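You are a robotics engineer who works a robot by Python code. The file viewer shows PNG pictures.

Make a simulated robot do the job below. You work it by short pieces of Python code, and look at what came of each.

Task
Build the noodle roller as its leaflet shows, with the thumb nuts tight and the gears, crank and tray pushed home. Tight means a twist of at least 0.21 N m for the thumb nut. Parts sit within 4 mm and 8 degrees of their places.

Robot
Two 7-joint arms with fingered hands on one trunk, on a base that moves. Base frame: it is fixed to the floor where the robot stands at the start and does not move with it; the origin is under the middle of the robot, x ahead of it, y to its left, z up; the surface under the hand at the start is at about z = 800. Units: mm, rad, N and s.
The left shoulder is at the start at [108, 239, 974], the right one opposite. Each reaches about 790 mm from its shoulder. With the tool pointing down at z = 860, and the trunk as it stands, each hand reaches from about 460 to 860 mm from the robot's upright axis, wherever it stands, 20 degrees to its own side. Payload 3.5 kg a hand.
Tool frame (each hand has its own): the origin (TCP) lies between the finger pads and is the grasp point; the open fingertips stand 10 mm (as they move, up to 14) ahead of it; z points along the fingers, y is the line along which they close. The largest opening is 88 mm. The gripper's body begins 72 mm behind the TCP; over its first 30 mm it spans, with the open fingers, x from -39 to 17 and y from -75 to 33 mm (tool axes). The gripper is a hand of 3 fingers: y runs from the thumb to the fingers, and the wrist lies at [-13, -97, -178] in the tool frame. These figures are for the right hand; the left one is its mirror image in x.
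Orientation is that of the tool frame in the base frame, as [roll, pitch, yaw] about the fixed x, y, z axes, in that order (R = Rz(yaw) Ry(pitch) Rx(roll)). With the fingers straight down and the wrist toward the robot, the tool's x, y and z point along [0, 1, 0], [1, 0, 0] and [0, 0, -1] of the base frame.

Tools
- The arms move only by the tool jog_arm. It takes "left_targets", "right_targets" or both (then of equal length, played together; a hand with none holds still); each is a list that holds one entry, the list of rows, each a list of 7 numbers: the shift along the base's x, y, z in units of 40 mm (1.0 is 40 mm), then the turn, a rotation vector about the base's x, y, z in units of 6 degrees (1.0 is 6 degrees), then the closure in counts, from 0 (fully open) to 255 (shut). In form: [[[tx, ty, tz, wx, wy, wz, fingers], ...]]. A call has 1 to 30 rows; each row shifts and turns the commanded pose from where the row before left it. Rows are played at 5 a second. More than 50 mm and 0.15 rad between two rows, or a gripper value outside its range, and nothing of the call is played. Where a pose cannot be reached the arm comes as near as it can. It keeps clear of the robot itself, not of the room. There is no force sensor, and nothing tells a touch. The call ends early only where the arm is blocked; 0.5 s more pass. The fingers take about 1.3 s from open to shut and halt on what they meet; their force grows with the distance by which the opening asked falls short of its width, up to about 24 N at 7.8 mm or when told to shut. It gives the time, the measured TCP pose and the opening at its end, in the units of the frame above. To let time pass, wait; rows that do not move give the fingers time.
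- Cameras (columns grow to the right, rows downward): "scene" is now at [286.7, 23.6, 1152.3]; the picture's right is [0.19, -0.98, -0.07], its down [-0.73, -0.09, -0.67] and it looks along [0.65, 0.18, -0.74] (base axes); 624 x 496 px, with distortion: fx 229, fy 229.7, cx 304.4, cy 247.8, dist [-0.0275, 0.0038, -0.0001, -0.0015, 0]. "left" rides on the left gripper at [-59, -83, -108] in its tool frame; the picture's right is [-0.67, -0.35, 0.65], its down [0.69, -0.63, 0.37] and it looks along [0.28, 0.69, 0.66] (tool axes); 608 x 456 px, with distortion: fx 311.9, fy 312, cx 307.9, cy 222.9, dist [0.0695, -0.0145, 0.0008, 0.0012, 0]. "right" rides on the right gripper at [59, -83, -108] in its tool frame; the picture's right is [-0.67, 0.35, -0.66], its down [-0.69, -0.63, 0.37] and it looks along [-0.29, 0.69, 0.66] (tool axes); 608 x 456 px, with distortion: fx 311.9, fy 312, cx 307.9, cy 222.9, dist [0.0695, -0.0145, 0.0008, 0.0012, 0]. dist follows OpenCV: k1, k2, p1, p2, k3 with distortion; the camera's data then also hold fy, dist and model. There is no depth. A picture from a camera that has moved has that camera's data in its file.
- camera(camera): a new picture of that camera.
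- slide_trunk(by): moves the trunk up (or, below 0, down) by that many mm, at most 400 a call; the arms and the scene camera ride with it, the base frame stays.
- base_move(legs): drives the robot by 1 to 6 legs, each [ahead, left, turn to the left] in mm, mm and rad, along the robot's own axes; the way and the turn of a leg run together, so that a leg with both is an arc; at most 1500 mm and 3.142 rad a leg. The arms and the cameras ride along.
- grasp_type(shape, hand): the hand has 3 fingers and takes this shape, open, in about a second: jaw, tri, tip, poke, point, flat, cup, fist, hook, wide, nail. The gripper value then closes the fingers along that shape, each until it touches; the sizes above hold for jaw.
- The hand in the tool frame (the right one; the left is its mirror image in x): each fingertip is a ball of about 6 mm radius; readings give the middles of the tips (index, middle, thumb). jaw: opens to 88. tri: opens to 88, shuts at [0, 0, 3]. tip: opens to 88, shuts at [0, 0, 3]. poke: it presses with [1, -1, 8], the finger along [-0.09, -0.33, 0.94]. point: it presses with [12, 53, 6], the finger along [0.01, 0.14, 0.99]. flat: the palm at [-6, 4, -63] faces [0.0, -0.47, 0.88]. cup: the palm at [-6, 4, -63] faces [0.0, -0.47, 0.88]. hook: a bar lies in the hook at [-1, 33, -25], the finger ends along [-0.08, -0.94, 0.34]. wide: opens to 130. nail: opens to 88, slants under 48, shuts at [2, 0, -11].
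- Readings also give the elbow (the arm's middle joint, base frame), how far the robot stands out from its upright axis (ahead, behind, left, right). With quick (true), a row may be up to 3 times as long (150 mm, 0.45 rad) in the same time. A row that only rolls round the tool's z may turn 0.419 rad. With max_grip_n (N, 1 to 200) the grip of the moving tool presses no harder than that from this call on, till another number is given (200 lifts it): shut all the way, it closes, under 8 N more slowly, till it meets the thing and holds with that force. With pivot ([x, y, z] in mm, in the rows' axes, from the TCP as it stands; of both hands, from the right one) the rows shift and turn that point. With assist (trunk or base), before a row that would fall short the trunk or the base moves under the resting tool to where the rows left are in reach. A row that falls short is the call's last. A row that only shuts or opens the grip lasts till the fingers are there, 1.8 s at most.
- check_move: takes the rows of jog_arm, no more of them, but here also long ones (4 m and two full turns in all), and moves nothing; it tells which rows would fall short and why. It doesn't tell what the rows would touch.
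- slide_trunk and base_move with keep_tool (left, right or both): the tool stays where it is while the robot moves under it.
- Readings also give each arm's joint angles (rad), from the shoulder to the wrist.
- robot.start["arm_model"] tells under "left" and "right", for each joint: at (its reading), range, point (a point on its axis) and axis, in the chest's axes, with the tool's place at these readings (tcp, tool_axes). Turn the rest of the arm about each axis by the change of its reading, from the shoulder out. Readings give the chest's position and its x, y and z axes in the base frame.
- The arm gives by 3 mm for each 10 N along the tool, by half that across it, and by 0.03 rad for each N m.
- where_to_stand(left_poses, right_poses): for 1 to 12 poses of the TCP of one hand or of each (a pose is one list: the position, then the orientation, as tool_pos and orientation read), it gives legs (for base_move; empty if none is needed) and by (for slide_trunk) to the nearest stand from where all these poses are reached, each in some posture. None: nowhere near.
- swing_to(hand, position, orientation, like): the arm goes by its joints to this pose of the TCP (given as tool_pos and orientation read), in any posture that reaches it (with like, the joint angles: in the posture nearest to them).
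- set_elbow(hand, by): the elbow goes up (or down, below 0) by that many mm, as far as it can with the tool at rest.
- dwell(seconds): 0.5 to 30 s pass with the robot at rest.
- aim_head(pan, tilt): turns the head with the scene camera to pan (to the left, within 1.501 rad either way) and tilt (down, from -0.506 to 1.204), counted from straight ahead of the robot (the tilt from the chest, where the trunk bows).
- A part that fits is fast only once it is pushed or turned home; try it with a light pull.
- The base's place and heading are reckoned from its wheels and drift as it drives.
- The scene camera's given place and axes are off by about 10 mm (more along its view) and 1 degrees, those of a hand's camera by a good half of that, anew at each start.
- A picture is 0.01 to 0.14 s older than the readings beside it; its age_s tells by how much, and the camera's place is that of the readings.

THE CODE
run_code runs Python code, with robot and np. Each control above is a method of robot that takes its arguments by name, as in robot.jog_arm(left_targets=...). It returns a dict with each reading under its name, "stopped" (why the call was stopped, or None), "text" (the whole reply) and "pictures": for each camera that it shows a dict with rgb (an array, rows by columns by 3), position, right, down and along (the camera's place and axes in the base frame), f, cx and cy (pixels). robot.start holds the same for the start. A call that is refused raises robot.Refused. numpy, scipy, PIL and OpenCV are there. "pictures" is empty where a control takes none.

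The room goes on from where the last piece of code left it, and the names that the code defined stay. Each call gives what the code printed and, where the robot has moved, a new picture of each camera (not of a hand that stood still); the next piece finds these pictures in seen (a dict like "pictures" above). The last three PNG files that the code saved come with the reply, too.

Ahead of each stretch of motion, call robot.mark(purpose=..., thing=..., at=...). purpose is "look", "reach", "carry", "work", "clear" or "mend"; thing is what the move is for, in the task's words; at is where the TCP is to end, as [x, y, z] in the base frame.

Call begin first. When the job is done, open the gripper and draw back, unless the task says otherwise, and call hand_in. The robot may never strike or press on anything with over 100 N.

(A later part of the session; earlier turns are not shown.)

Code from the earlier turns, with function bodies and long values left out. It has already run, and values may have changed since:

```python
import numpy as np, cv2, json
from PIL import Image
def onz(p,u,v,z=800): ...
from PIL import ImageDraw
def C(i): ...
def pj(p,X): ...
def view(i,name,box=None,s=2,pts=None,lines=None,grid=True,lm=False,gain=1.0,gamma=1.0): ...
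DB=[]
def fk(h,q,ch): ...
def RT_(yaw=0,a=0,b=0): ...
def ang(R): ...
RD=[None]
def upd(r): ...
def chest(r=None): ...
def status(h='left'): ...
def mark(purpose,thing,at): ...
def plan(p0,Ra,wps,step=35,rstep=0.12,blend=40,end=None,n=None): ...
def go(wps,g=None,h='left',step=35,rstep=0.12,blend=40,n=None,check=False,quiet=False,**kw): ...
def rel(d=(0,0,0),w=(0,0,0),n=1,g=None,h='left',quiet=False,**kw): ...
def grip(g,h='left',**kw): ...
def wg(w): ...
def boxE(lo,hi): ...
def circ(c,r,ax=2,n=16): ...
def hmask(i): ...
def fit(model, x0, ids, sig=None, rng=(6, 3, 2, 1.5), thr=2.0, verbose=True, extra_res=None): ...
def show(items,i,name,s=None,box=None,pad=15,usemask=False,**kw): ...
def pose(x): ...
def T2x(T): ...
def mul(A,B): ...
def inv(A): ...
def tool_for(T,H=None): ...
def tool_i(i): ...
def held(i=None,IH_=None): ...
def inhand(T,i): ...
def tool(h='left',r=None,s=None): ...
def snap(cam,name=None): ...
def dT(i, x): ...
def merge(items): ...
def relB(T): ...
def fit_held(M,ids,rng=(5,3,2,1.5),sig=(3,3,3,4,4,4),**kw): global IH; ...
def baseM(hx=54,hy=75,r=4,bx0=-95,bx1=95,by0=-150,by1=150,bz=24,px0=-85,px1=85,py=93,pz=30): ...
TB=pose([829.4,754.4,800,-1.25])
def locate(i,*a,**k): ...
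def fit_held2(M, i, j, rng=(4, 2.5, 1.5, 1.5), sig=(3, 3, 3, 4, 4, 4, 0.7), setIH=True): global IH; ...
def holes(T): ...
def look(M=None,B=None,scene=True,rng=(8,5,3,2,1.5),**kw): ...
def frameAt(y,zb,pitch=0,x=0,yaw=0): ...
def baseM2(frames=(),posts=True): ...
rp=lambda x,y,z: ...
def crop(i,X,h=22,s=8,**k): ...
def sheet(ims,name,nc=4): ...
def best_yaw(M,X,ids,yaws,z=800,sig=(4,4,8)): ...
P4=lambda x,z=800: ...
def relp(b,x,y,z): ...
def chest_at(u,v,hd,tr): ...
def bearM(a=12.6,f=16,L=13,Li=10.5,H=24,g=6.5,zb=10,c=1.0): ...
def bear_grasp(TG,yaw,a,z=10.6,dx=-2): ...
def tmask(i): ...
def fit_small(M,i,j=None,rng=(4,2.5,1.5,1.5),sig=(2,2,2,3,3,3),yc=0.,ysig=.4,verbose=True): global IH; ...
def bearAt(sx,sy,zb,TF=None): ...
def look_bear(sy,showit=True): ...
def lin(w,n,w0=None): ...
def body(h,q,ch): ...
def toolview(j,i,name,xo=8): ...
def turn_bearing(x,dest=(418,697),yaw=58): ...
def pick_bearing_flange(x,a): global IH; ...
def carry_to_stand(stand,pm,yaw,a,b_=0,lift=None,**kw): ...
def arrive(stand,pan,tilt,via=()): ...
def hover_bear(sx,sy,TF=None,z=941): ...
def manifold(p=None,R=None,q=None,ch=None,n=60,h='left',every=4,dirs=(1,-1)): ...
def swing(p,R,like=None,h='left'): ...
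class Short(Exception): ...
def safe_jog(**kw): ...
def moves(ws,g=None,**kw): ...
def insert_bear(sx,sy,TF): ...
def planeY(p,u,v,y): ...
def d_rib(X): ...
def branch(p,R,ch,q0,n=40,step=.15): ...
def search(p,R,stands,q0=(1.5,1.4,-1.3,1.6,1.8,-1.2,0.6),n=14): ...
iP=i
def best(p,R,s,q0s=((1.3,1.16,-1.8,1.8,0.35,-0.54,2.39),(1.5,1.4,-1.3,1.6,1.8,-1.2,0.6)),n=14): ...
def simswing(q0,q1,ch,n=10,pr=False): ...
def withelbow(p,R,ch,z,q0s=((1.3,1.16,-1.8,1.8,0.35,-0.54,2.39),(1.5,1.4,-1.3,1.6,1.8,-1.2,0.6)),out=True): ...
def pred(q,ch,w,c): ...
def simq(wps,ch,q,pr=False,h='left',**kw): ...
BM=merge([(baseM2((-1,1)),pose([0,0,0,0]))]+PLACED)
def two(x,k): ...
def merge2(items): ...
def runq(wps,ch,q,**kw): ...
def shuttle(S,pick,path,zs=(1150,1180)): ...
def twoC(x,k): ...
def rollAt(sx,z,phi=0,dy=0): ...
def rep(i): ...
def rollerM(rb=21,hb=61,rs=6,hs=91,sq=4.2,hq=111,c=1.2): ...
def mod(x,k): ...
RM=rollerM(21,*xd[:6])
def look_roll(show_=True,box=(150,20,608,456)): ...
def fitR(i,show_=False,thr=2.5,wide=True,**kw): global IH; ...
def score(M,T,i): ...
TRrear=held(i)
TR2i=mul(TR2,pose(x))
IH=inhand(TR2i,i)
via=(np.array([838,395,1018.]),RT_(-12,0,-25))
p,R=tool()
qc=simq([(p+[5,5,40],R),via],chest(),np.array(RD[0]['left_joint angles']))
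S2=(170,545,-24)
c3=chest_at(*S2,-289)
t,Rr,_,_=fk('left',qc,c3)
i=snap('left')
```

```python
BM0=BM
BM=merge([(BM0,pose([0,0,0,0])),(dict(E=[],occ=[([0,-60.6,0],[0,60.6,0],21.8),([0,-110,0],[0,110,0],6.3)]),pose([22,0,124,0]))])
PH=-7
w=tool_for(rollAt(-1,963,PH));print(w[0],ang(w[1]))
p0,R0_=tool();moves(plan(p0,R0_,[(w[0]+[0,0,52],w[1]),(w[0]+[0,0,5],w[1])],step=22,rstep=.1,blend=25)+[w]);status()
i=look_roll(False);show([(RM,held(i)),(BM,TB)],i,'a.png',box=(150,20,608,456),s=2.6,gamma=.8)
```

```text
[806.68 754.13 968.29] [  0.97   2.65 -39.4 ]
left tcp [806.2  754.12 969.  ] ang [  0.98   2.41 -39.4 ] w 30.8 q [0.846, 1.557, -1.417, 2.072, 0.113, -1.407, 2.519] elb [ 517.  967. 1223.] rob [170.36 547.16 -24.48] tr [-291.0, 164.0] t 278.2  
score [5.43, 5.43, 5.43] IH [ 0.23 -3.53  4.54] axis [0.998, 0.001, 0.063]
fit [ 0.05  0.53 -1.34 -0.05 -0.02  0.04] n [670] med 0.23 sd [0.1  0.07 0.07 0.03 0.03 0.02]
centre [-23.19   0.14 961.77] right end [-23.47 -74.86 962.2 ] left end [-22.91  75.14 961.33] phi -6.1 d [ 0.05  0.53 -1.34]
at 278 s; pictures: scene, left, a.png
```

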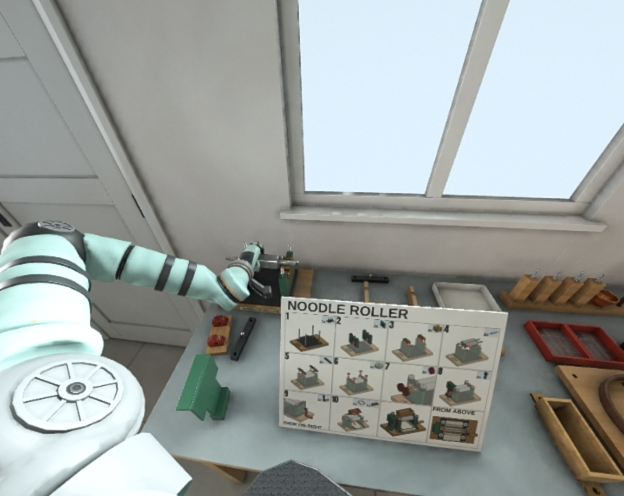

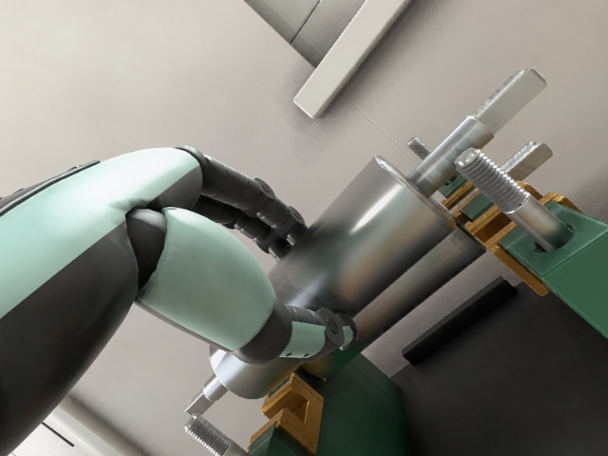

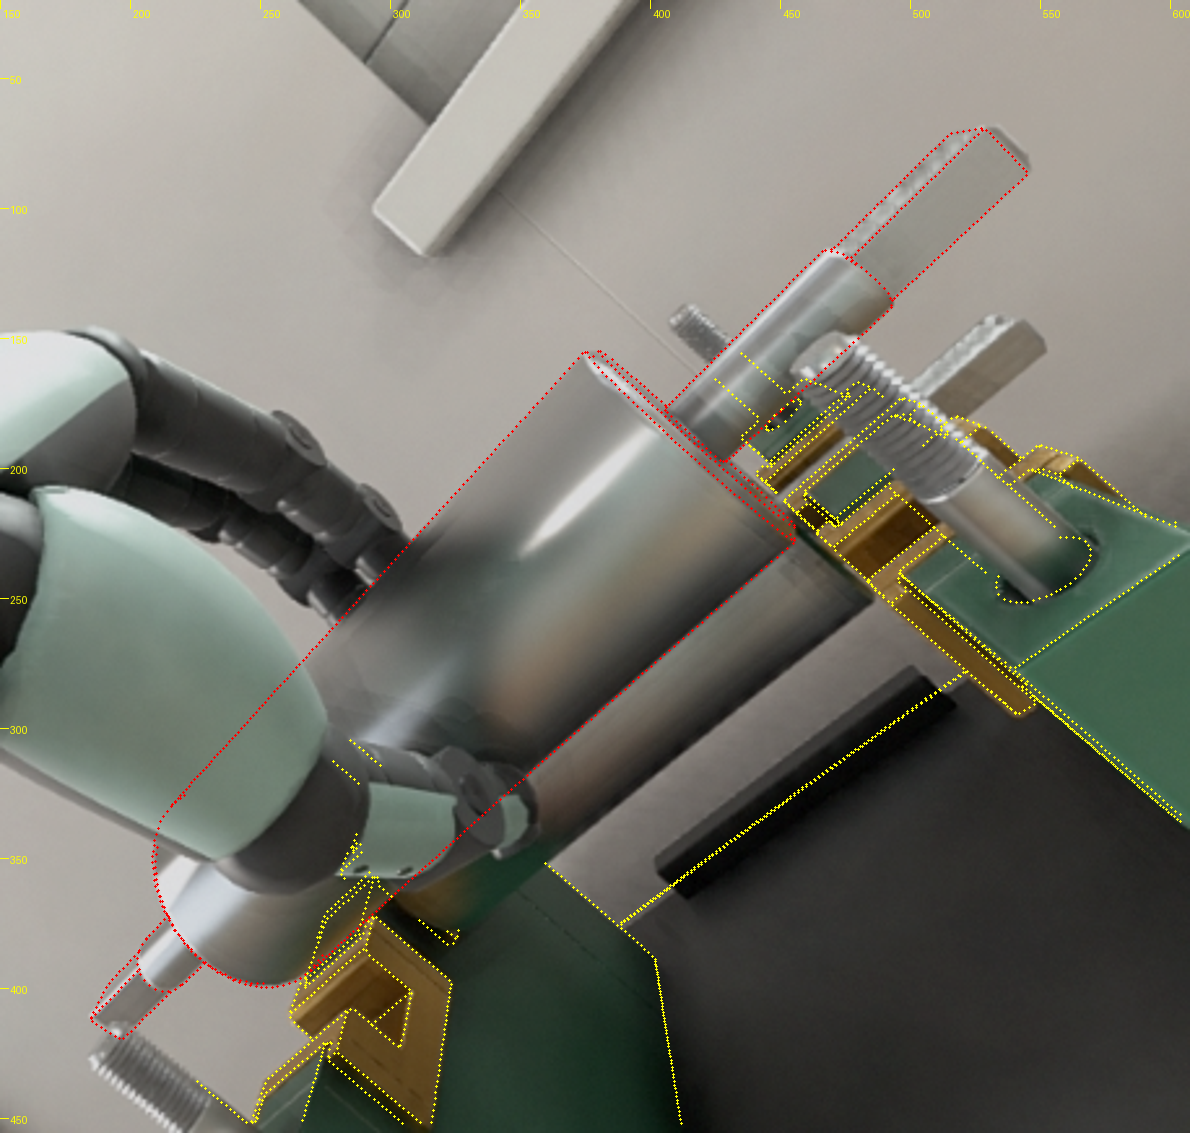

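```python
iStop=i
w=tool_for(rollAt(-1,946,PH));moves(lin(w,5));i=look_roll(False)
T=mul(inv(TB),held(i))
if abs(T[0][2]-146)<2 and abs(T[0][1])<1.1:
    w=tool_for(rollAt(-1,927.5,PH));moves(lin(w,5));i=look_roll(False)
show([(RM,held(i)),(BM,TB)],i,'a.png',box=(150,20,608,456),s=2.6,gamma=.8)
```

```text
score [5.2, 5.2, 5.2] IH [ 0.19 -3.72  4.32] axis [0.998, 0.003, 0.066]
fit [ 0.38 -0.32 -0.21  0.    0.01 -0.03] n [561] med 0.27 sd [0.09 0.07 0.08 0.03 0.03 0.03]
centre [-22.66  -0.24 946.88] right end [-23.05 -75.24 946.53] left end [-22.27  74.75 947.23] phi -5.4 d [ 0.38 -0.32 -0.21]
score [5.13, 3.31, 5.16] IH [-0.45 -3.43  4.07] axis [0.996, -0.025, 0.088]
fit [-0.03  1.19  0.05 -0.02 -0.05 -0.04] n [407] med 0.24 sd [0.08 0.07 0.07 0.03 0.03 0.03]
centre [-22.7   -0.68 927.89] right end [-22.27 -75.61 931.14] left end [-23.13  74.24 924.63] phi -6.6 d [-0.03  1.19  0.05]
at 281 s; pictures: scene, left, a.png
```

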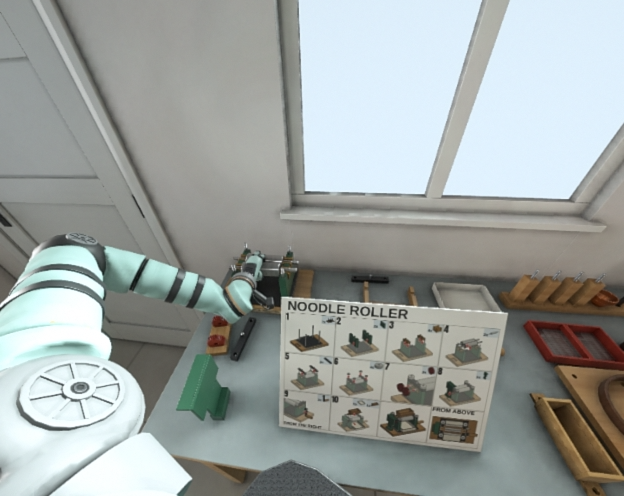

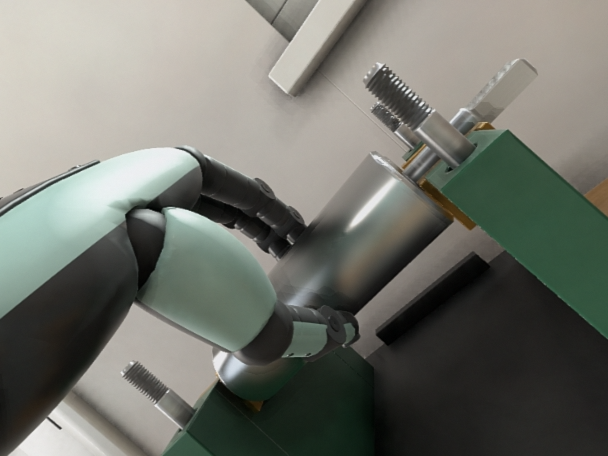

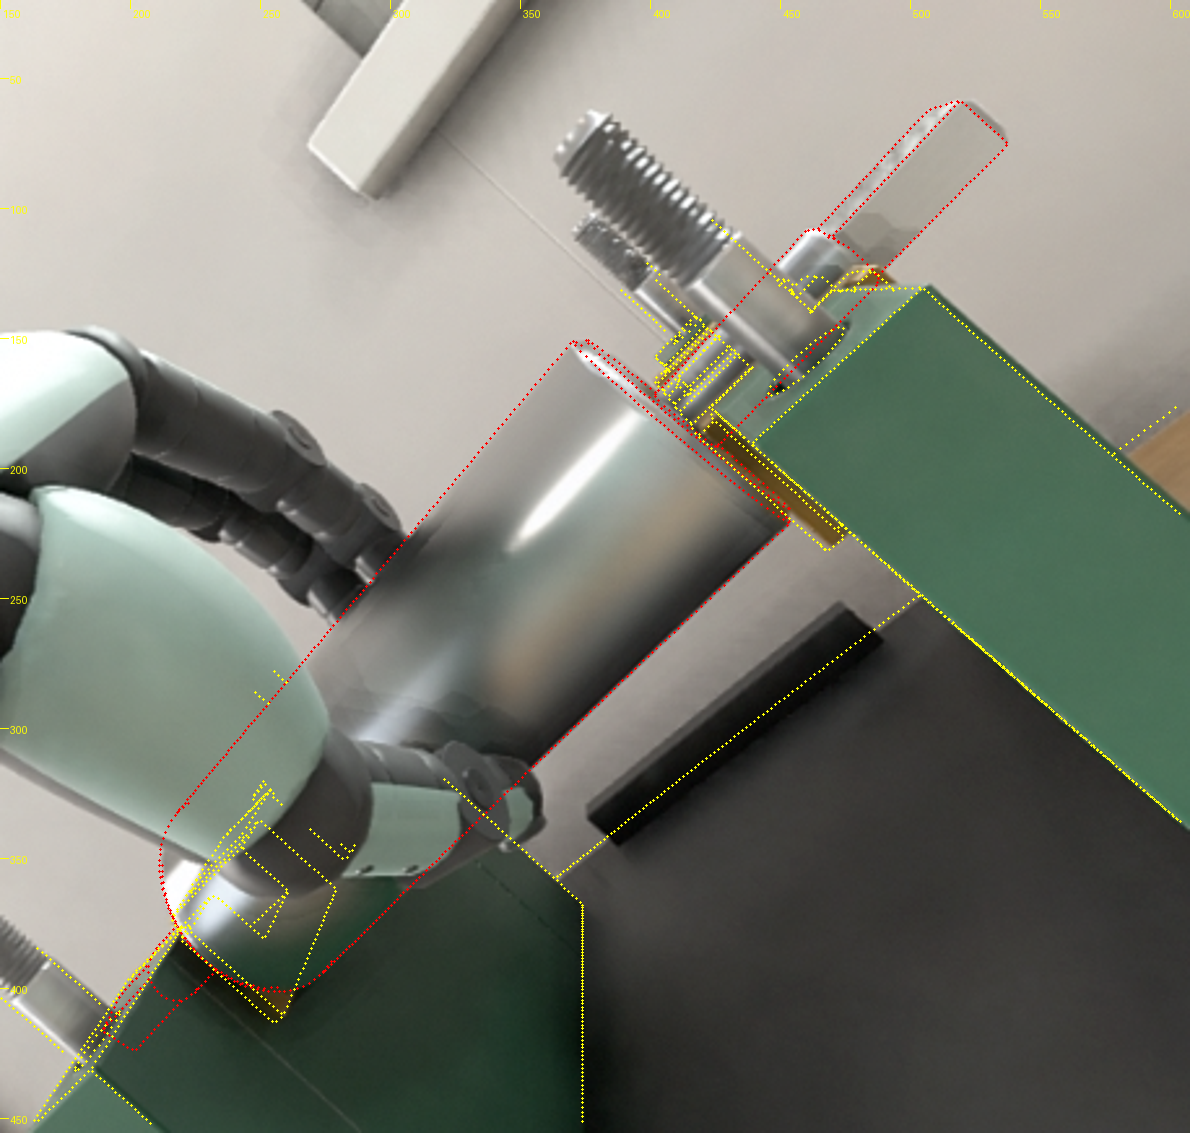

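```python
T=mul(TB,pose([-22.7,-.2,124.4,0,PH,0]));w=tool_for(T);print(w[0]-tool()[0],ang(w[1]));moves(lin(w,4));i=look_roll(False)
show([(RM,held(i)),(BM,TB)],i,'a.png',box=(150,20,608,456),s=2.6,gamma=.8)
```

```text
[-0.03  0.25 -3.48] [  1.09   4.69 -42.41]
score [5.0, 5.01, 4.9] IH [-0.39 -3.54  4.09] axis [0.996, -0.022, 0.082]
fit [-0.77  1.11 -0.33 -0.01 -0.01 -0.08] n [436] med 0.28 sd [0.11 0.11 0.07 0.03 0.03 0.03]
centre [-22.33   0.35 925.71] right end [-21.75 -74.65 925.36] left end [-22.91  75.35 926.06] phi -6.9 d [-0.77  1.11 -0.33]
at 282 s; pictures: scene, left, a.png
```

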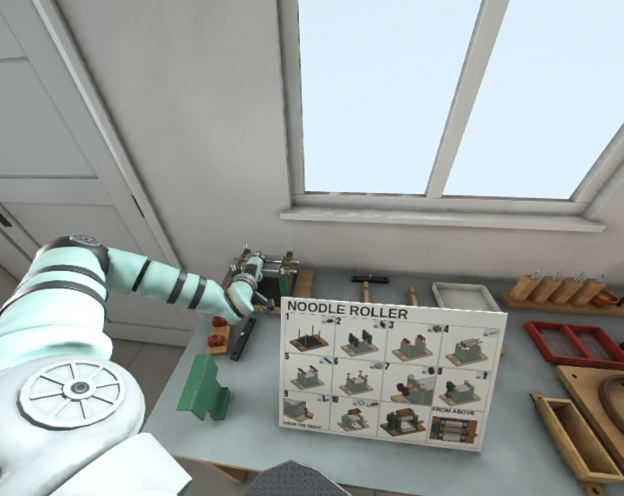

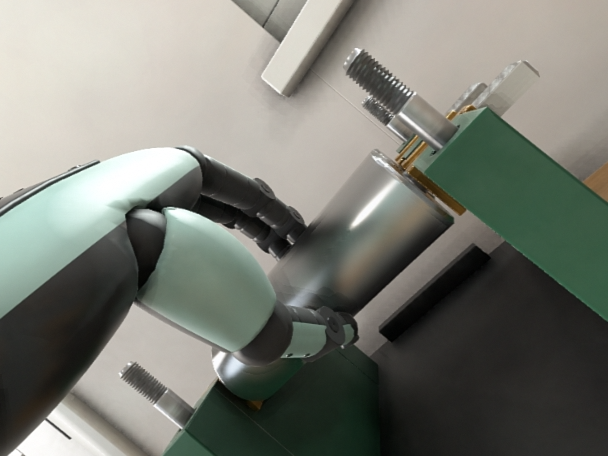

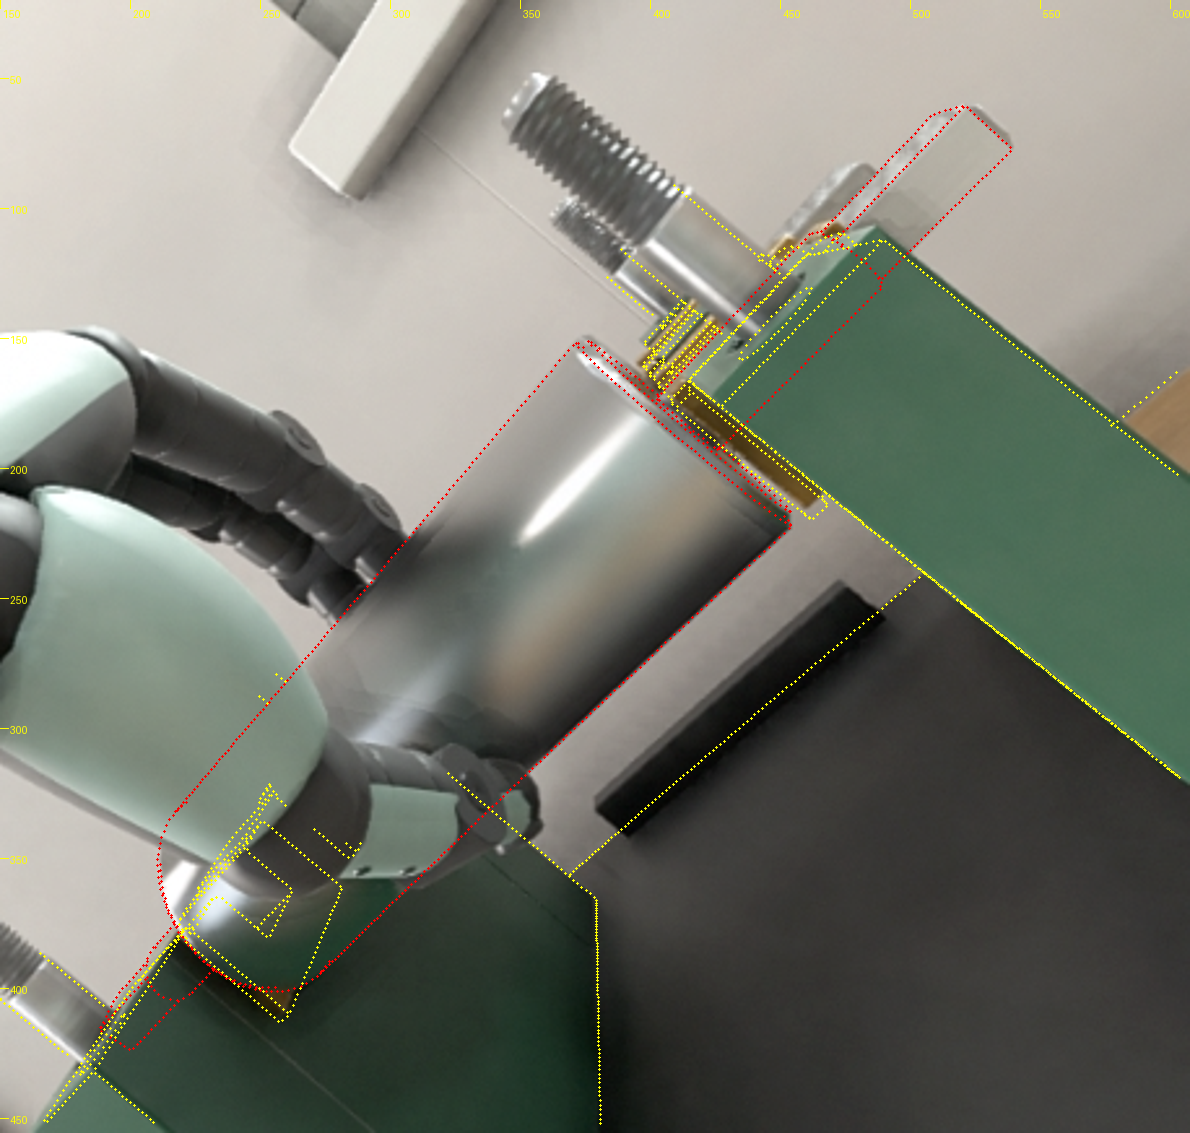

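```python
rel((0,0,-1.4),n=1,quiet=True)
p,R=tool();mark("clear","roller",p-R[:,2]*55+[0,0,15])
grip(wg(54))
i=snap('left');IH=inhand(rollAt(-1,924,PH),i);i=look_roll(False);TRfront=held(i)
p,R=tool();go([(p-R[:,2]*30,R),(p-R[:,2]*55+[0,0,15],R)],step=22)
i=snap('left');locate(i,BM);show([(RM,TRfront),(RM,TRrear),(BM,TB)],i,'a.png',box=(200,20,608,456),s=2.6,gamma=.8);iRo=i
view(iP,'b.png',(480,60,608,260),5,gamma=.6)
```

```text
left tcp [807.02 754.15 928.9 ] ang [  1.43   4.76 -42.32] w 55.3 q [0.789, 1.436, -1.454, 1.962, 0.017, -1.494, 2.588] elb [ 527.  955. 1189.] rob [170.36 547.16 -24.48] tr [-291.0, 164.0] t 283.6  
score [5.34, 5.12, 5.45] IH [ 0.63 -3.18  3.17] axis [0.996, -0.022, 0.09]
fit [-0.56  0.3  -0.87 -0.01  0.02 -0.18] n [352] med 0.33 sd [0.13 0.11 0.08 0.04 0.04 0.03]
centre [-22.57   1.04 924.8 ] right end [-22.4  -73.96 924.92] left end [-22.75  76.04 924.69] phi -9.3 d [-0.56  0.3  -0.87]
left tcp [771.79 748.65 984.9 ] ang [  1.43   4.76 -42.32] w 55.4 q [0.831, 1.588, -1.431, 2.222, 0.145, -1.611, 2.555] elb [ 511.  971. 1229.] rob [170.36 547.16 -24.48] tr [-291.0, 164.0] t 285.7  
fit [ 0.07  1.13 -0.37  0.03 -0.02 -0.06] n [697] med 0.30 sd [0.14 0.11 0.11 0.03 0.03 0.03]
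at 286 s; pictures: scene, left, a.png, b.png
```

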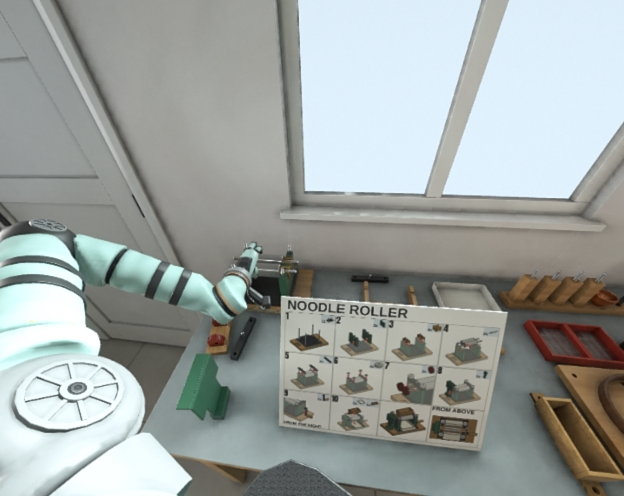

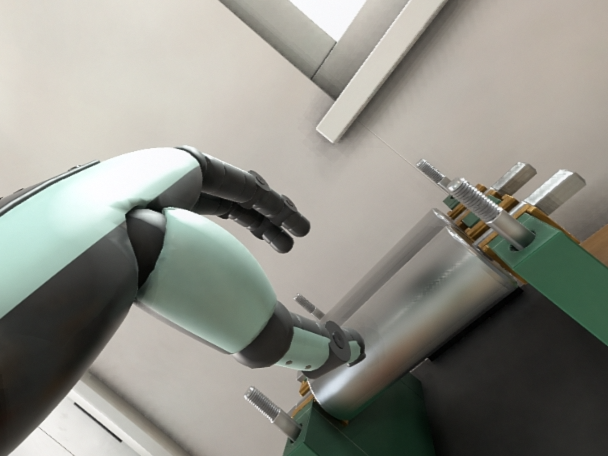

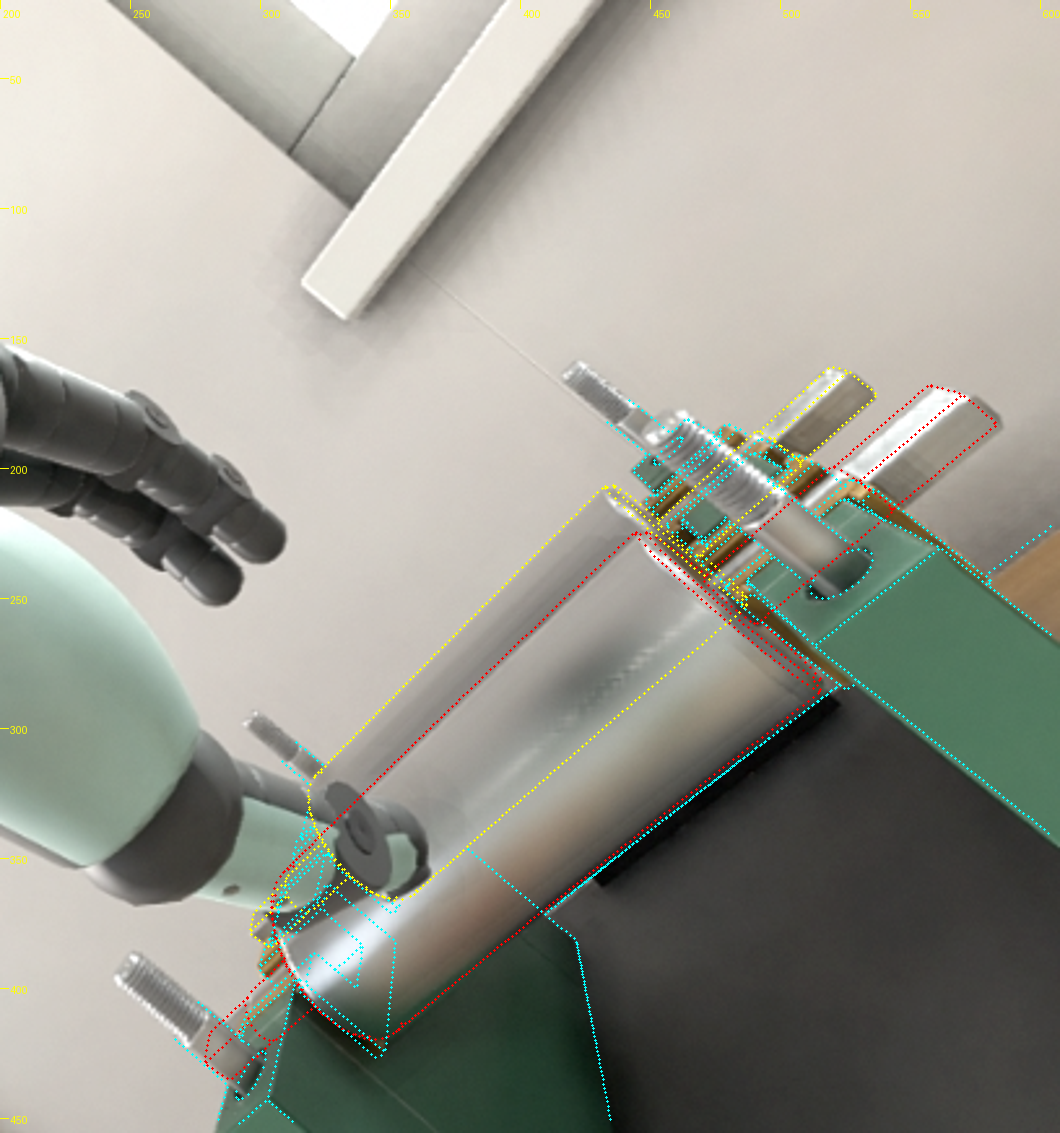

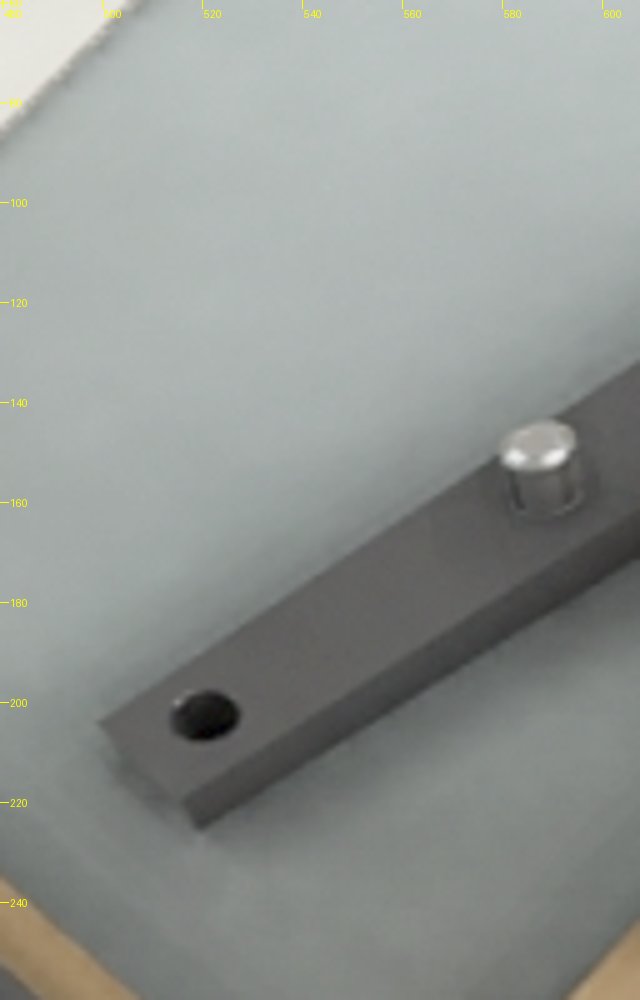

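```python
def rectleaf(k,s=3.2):
    p=C(k);a=np.array([438,802.]);b=np.array([593,1066.]);L=np.linalg.norm(b-a)
    vv,tt=np.meshgrid(np.arange(640,210,-1/s),np.arange(L,0,-1/s));X=np.stack([a[0]+(b[0]-a[0])*tt/L,vv,a[1]+(b[1]-a[1])*tt/L],-1)
    U=pj(p,X.reshape(-1,3)).reshape(*vv.shape,2).astype(np.float32)
    return cv2.remap(DB[k]['rgb'],U[...,0],U[...,1],cv2.INTER_CUBIC),U
res=[]
for k,d in (DB.items() if isinstance(DB,dict) else enumerate(DB)):
    p=C(k)
    if p['position'][0]-438>(p['position'][2]-802)*155/264-30: continue
    U=pj(p,np.array([[515,425,934.],[515,435,934.],[520,425,942.6]]));h,w_=d['g'].shape
    if 0<U[0,0]<w_ and 0<U[0,1]<h: res.append((round(abs(np.cross(U[1]-U[0],U[2]-U[0]))/100,2),k,d['cam']))
print(sorted(res)[::-1][:12])
import os;print([f for f in os.listdir('.') if f.endswith('png')])
```

```text
[(np.float64(0.99), 1, 'left'), (np.float64(0.54), 102, 'scene'), (np.float64(0.54), 96, 'scene'), (np.float64(0.51), 86, 'scene'), (np.float64(0.51), 63, 'scene'), (np.float64(0.51), 61, 'scene'), (np.float64(0.51), 59, 'scene'), (np.float64(0.51), 57, 'scene'), (np.float64(0.51), 55, 'scene'), (np.float64(0.5), 53, 'scene'), (np.float64(0.49), 41, 'scene'), (np.float64(0.49), 39, 'scene')]
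['a.png', 'c.png', 'b.png']
at 286 s; pictures: none, as the robot has not moved
```

```python
ks=[102,96,86,63,53,41,20,65,67,84,120]
ims=[];ref=None
for k in ks:
    if DB[k]['cam']!='scene': continue
    im,U=rectleaf(k);ok=((U[...,0]>1)&(U[...,0]<622)&(U[...,1]>1)&(U[...,1]<494)).astype(np.float32)
    g=cv2.cvtColor(im,cv2.COLOR_RGB2GRAY).astype(np.float32)
    if ref is None: ref=g;W=np.eye(3,dtype=np.float32);okr=ok
    else:
        try: _,W=cv2.findTransformECC(ref[:,:950],g[:,:950],np.eye(3,dtype=np.float32),cv2.MOTION_HOMOGRAPHY,(3,60,1e-5),(ok*okr)[:,:950].astype(np.uint8),5)
        except Exception as e: print(k,'fail');continue
    f=lambda a:cv2.warpPerspective(a,W,g.shape[::-1],flags=cv2.INTER_LINEAR+cv2.WARP_INVERSE_MAP)
    ims.append((f(im.astype(np.float32)),f(ok)))
S_=sum(a*b[...,None] for a,b in ims)/(sum(b for a,b in ims)[...,None]+1e-6)
S_=S_+1.2*(S_-cv2.GaussianBlur(S_,(0,0),4));S_=255*np.clip(S_/200,0,1)**.85
Image.fromarray(S_.astype(np.uint8)).save('a.png');LEAFIM=S_
im,U=rectleaf(1);Image.fromarray(im).save('b.png')
```

```text
at 286 s; pictures: a.png, b.png
```

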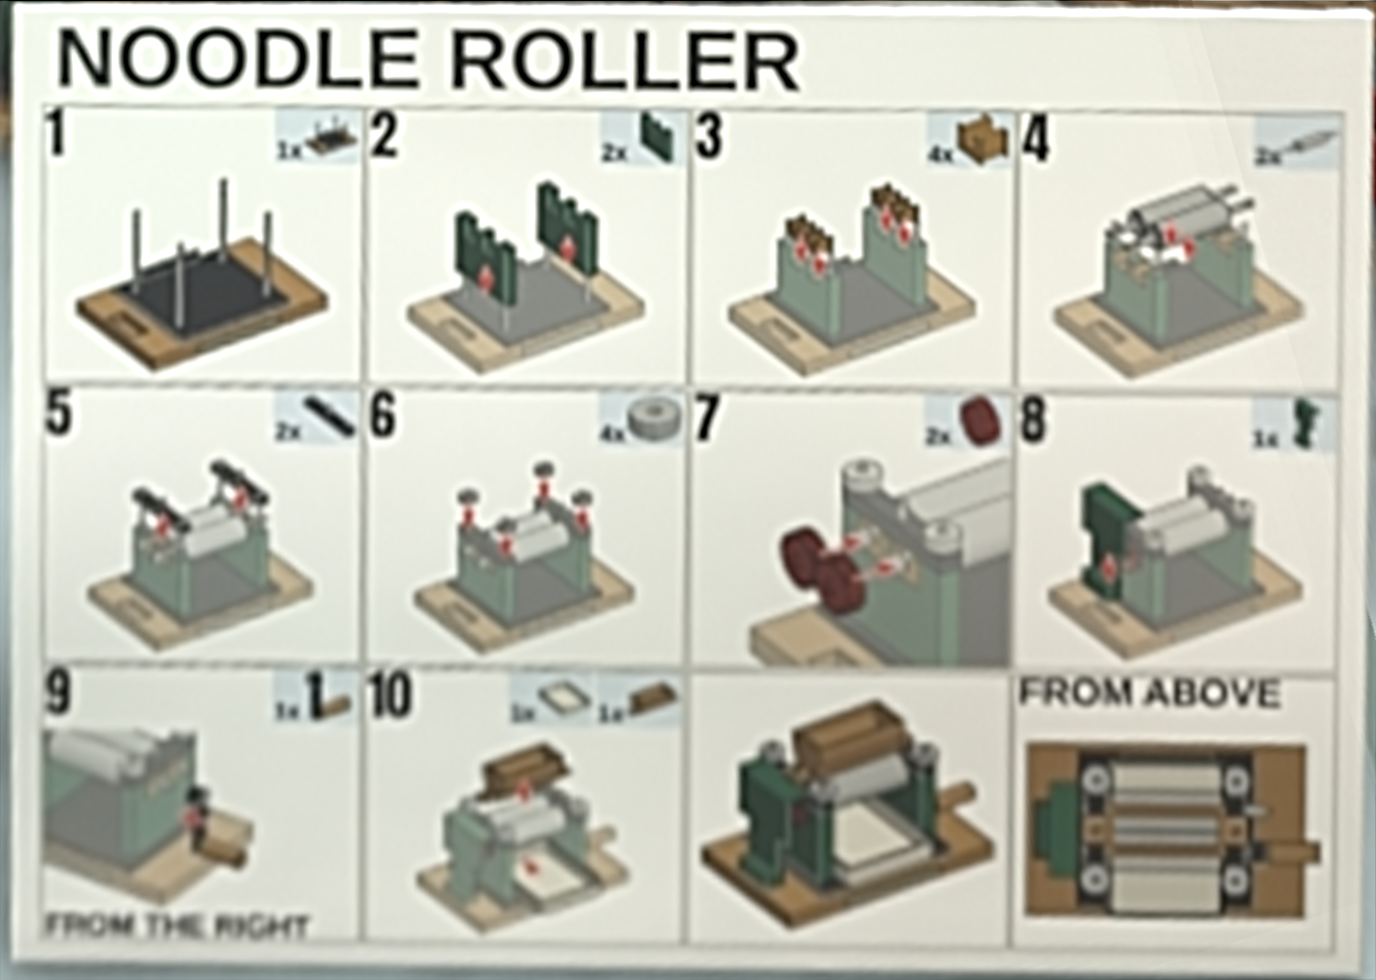

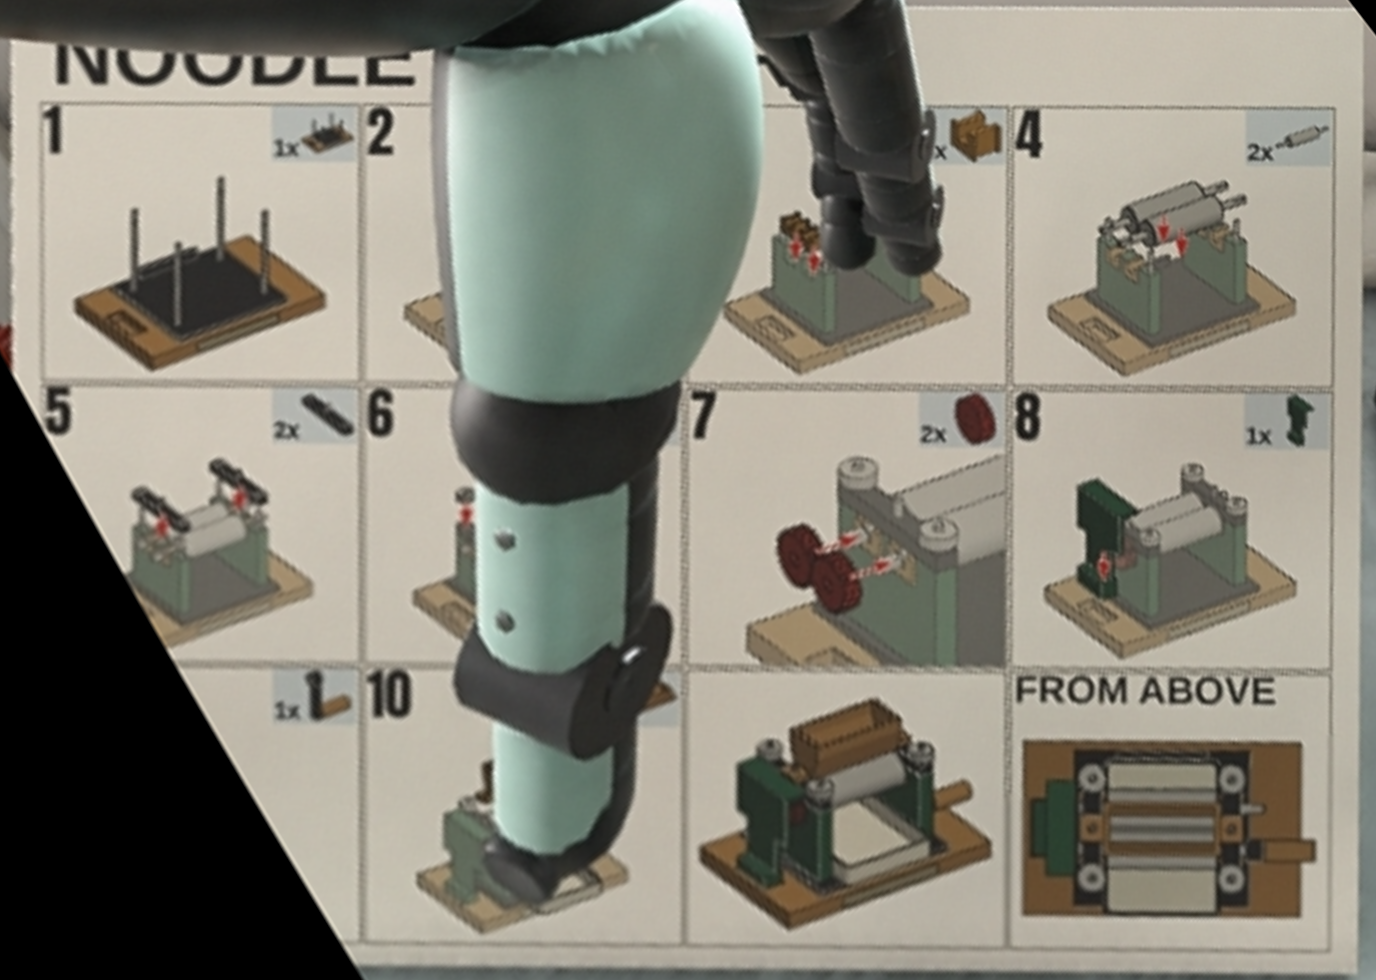

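```python
def strapM(L=64.5,W=10,H=13,hr=4.7,pr=4,ph=16,hx=54):
    return dict(E=boxE([-L,-W,0],[L,W,H])+circ([hx,0,H],hr)+circ([-hx,0,H],hr)+circ([0,0,H+ph],pr,2,12),cyl=[([0,0,H],[0,0,H+ph],pr)],box=[([-L,-W,0],[L,W,H])])
def seers(X,r=0,cams=('left','scene'),maxd=600):
    out=[]
    for k,d in (DB.items() if isinstance(DB,dict) else enumerate(DB)):
        if d['cam'] not in cams: continue
        p=C(k);u=pj(p,np.array([X],float))[0];h,w_=d['g'].shape;D=np.linalg.norm(p['position']-X)
        if r<u[0]<w_-r and r<u[1]<h-r and D<maxd and not (hmask(k)[int(u[1]),int(u[0])] if d['cam']!='scene' else 0): out.append((round(D/p['f'],2),k,u.round()))
    return sorted(out,key=lambda a:a[0])
def gallery(X,R,ks,name,nc=4,px=300,gamma=.7):
    ims=[]
    for k in ks:
        p=C(k);u=pj(p,np.array([X],float))[0];r=R*p['f']/np.linalg.norm(p['position']-X);im=view(k,None,[int(u[0]-r),int(u[1]-r),int(u[0]-r)+int(2*r),int(u[1]-r)+int(2*r)],px/int(2*r),gamma=gamma).resize((px,px));ImageDraw.Draw(im).text((px-30,px-12),str(k),fill='red');ims.append(im)
    sheet(ims,name,nc)
s=seers(np.array([640,782,813.]),5);print([(a[0],a[1]) for a in s[:16]]);gallery(np.array([640,782,813.]),85,[a[1] for a in s[:12]],'a.png')
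s=seers(np.array([909,394,813.]),5);print([(a[0],a[1]) for a in s[:16]]);gallery(np.array([909,394,813.]),85,[a[1] for a in s[:12]],'b.png')
```

```text
[(np.float64(0.88), 99), (np.float64(0.93), 98), (np.float64(0.94), 97), (np.float64(1.09), 100), (np.float64(1.18), 80), (np.float64(1.24), 87), (np.float64(1.31), 78), (np.float64(1.44), 95), (np.float64(2.47), 96), (np.float64(2.47), 102), (np.float64(2.48), 53), (np.float64(2.48), 55), (np.float64(2.48), 57), (np.float64(2.48), 59), (np.float64(2.48), 61), (np.float64(2.48), 63)]
[(np.float64(1.07), 139), (np.float64(1.13), 109), (np.float64(1.41), 42), (np.float64(1.44), 74), (np.float64(1.45), 73), (np.float64(1.46), 72), (np.float64(1.46), 115), (np.float64(1.47), 70), (np.float64(1.63), 31), (np.float64(1.63), 90), (np.float64(1.66), 21), (np.float64(1.73), 75), (np.float64(1.84), 64), (np.float64(1.86), 89), (np.float64(1.87), 99), (np.float64(1.88), 88)]
at 286 s; pictures: a.png, b.png
```

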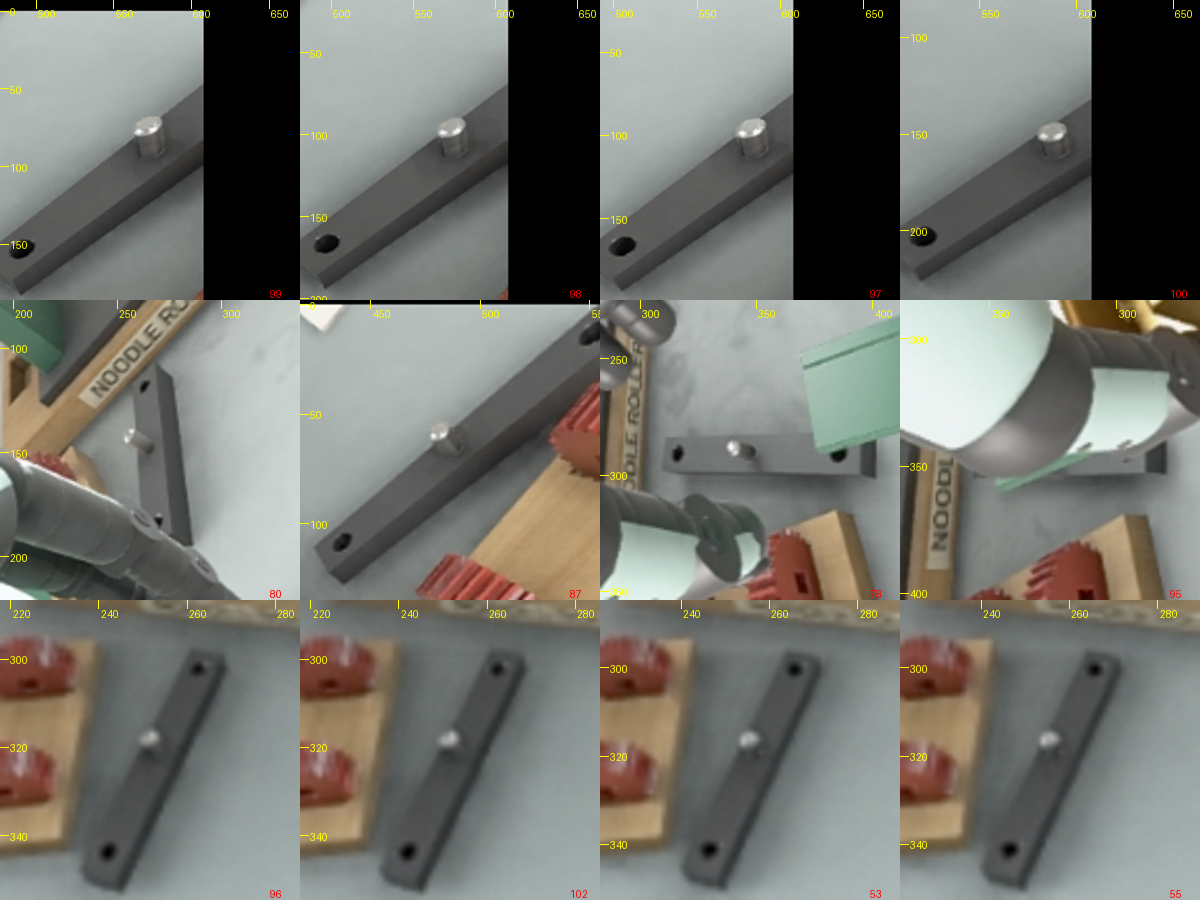

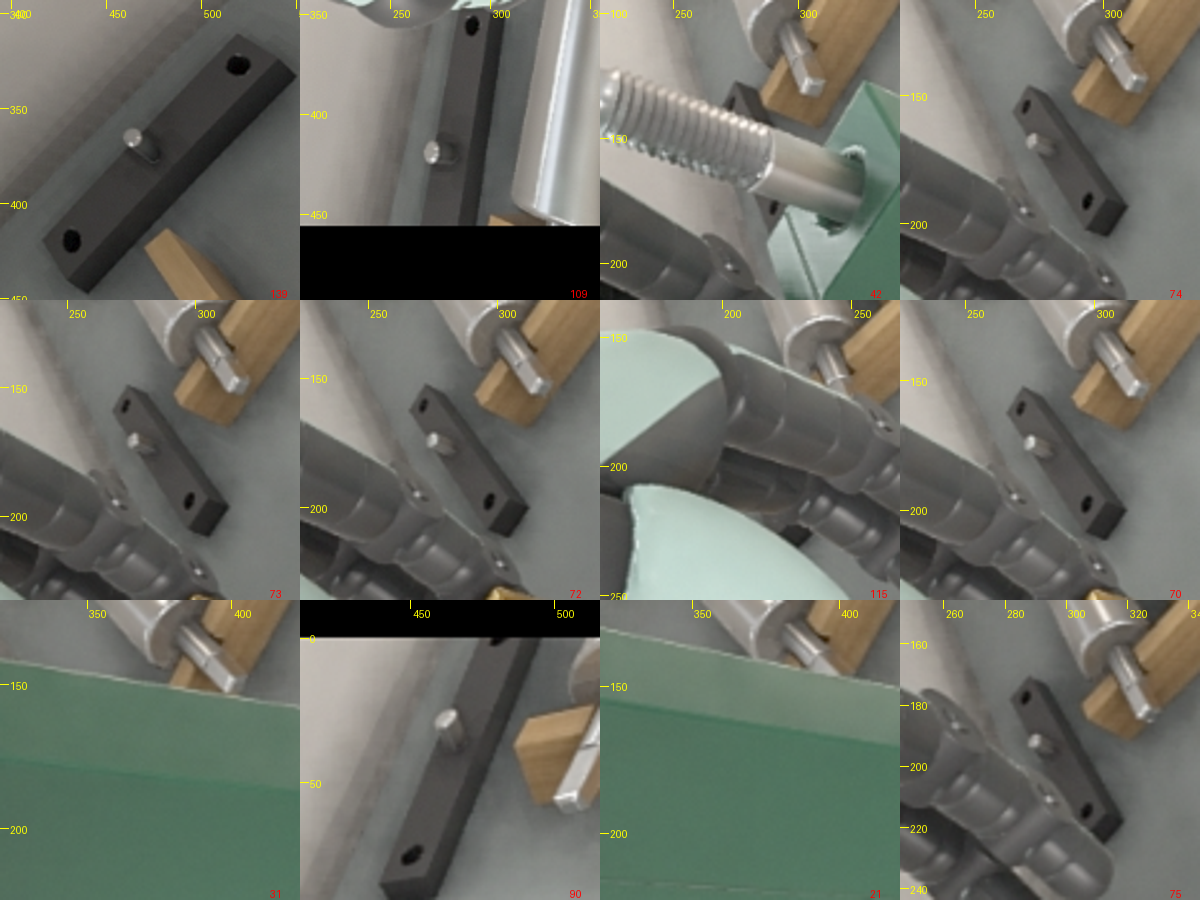

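```python
a=onz(C(102),262.5,302,813);b_=onz(C(102),243,342.5,813);print(a,b_)
c=onz(C(139),519,328,813);d=onz(C(139),432,419,813);print(c,d)
ya=np.degrees(np.arctan2(*(a-b_)[[1,0]]));yb=np.degrees(np.arctan2(*(d-c)[[1,0]]))
idA=[99,100,87,102];idB=[139,109,74];ids=idA+idB
def mod(x,k):
    n=ids.index(k);M=strapM(*x[6:13]);T=P4(x[:3]) if k in idA else P4(x[3:6]);return M,mul(dT(k,x[13+6*n:19+6*n]),T)
x0=np.r_[(a+b_)[:2]/2,ya,(c+d)[:2]/2,yb,66,10,13,4.7,4,16,54,np.zeros(6*len(ids))]
xs=fit(mod,x0,ids,sig=[3,3,3]*2+[3,2,2,1,1,3,.2]+[.8,.8,.8,.1,.1,.1]*len(ids),rng=(5,3,2,1.5),verbose=False);print(xs[:13]);print(xs[13:].reshape(-1,6))
sheet([show([mod(xs,k)],k,None,s=4,gamma=.55).resize((600,600)) for k in (99,87,139,102)],'a.png',2)
```

```text
[695.56 776.7  813.  ] [590.02 788.13 813.  ]
[909.48 340.6  813.  ] [907.1  447.83 813.  ]
[640.48 783.1   -6.82 907.84 394.33  91.5   65.96  10.    14.82   4.6    3.99  14.53  53.96]
[[ 0.41 -0.39 -0.06  0.03  0.02  0.01]
 [-0.37  0.25  0.08 -0.03 -0.03 -0.  ]
 [-0.59 -0.15 -0.04  0.01 -0.04 -0.05]
 [-0.26 -0.13 -0.01  0.02 -0.04  0.02]
 [-0.11  0.12  0.2  -0.01 -0.02 -0.01]
 [ 0.77  0.05  0.02 -0.    0.07 -0.03]
 [-0.61  0.2  -0.02 -0.02 -0.07 -0.01]]
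at 286 s; pictures: a.png
```

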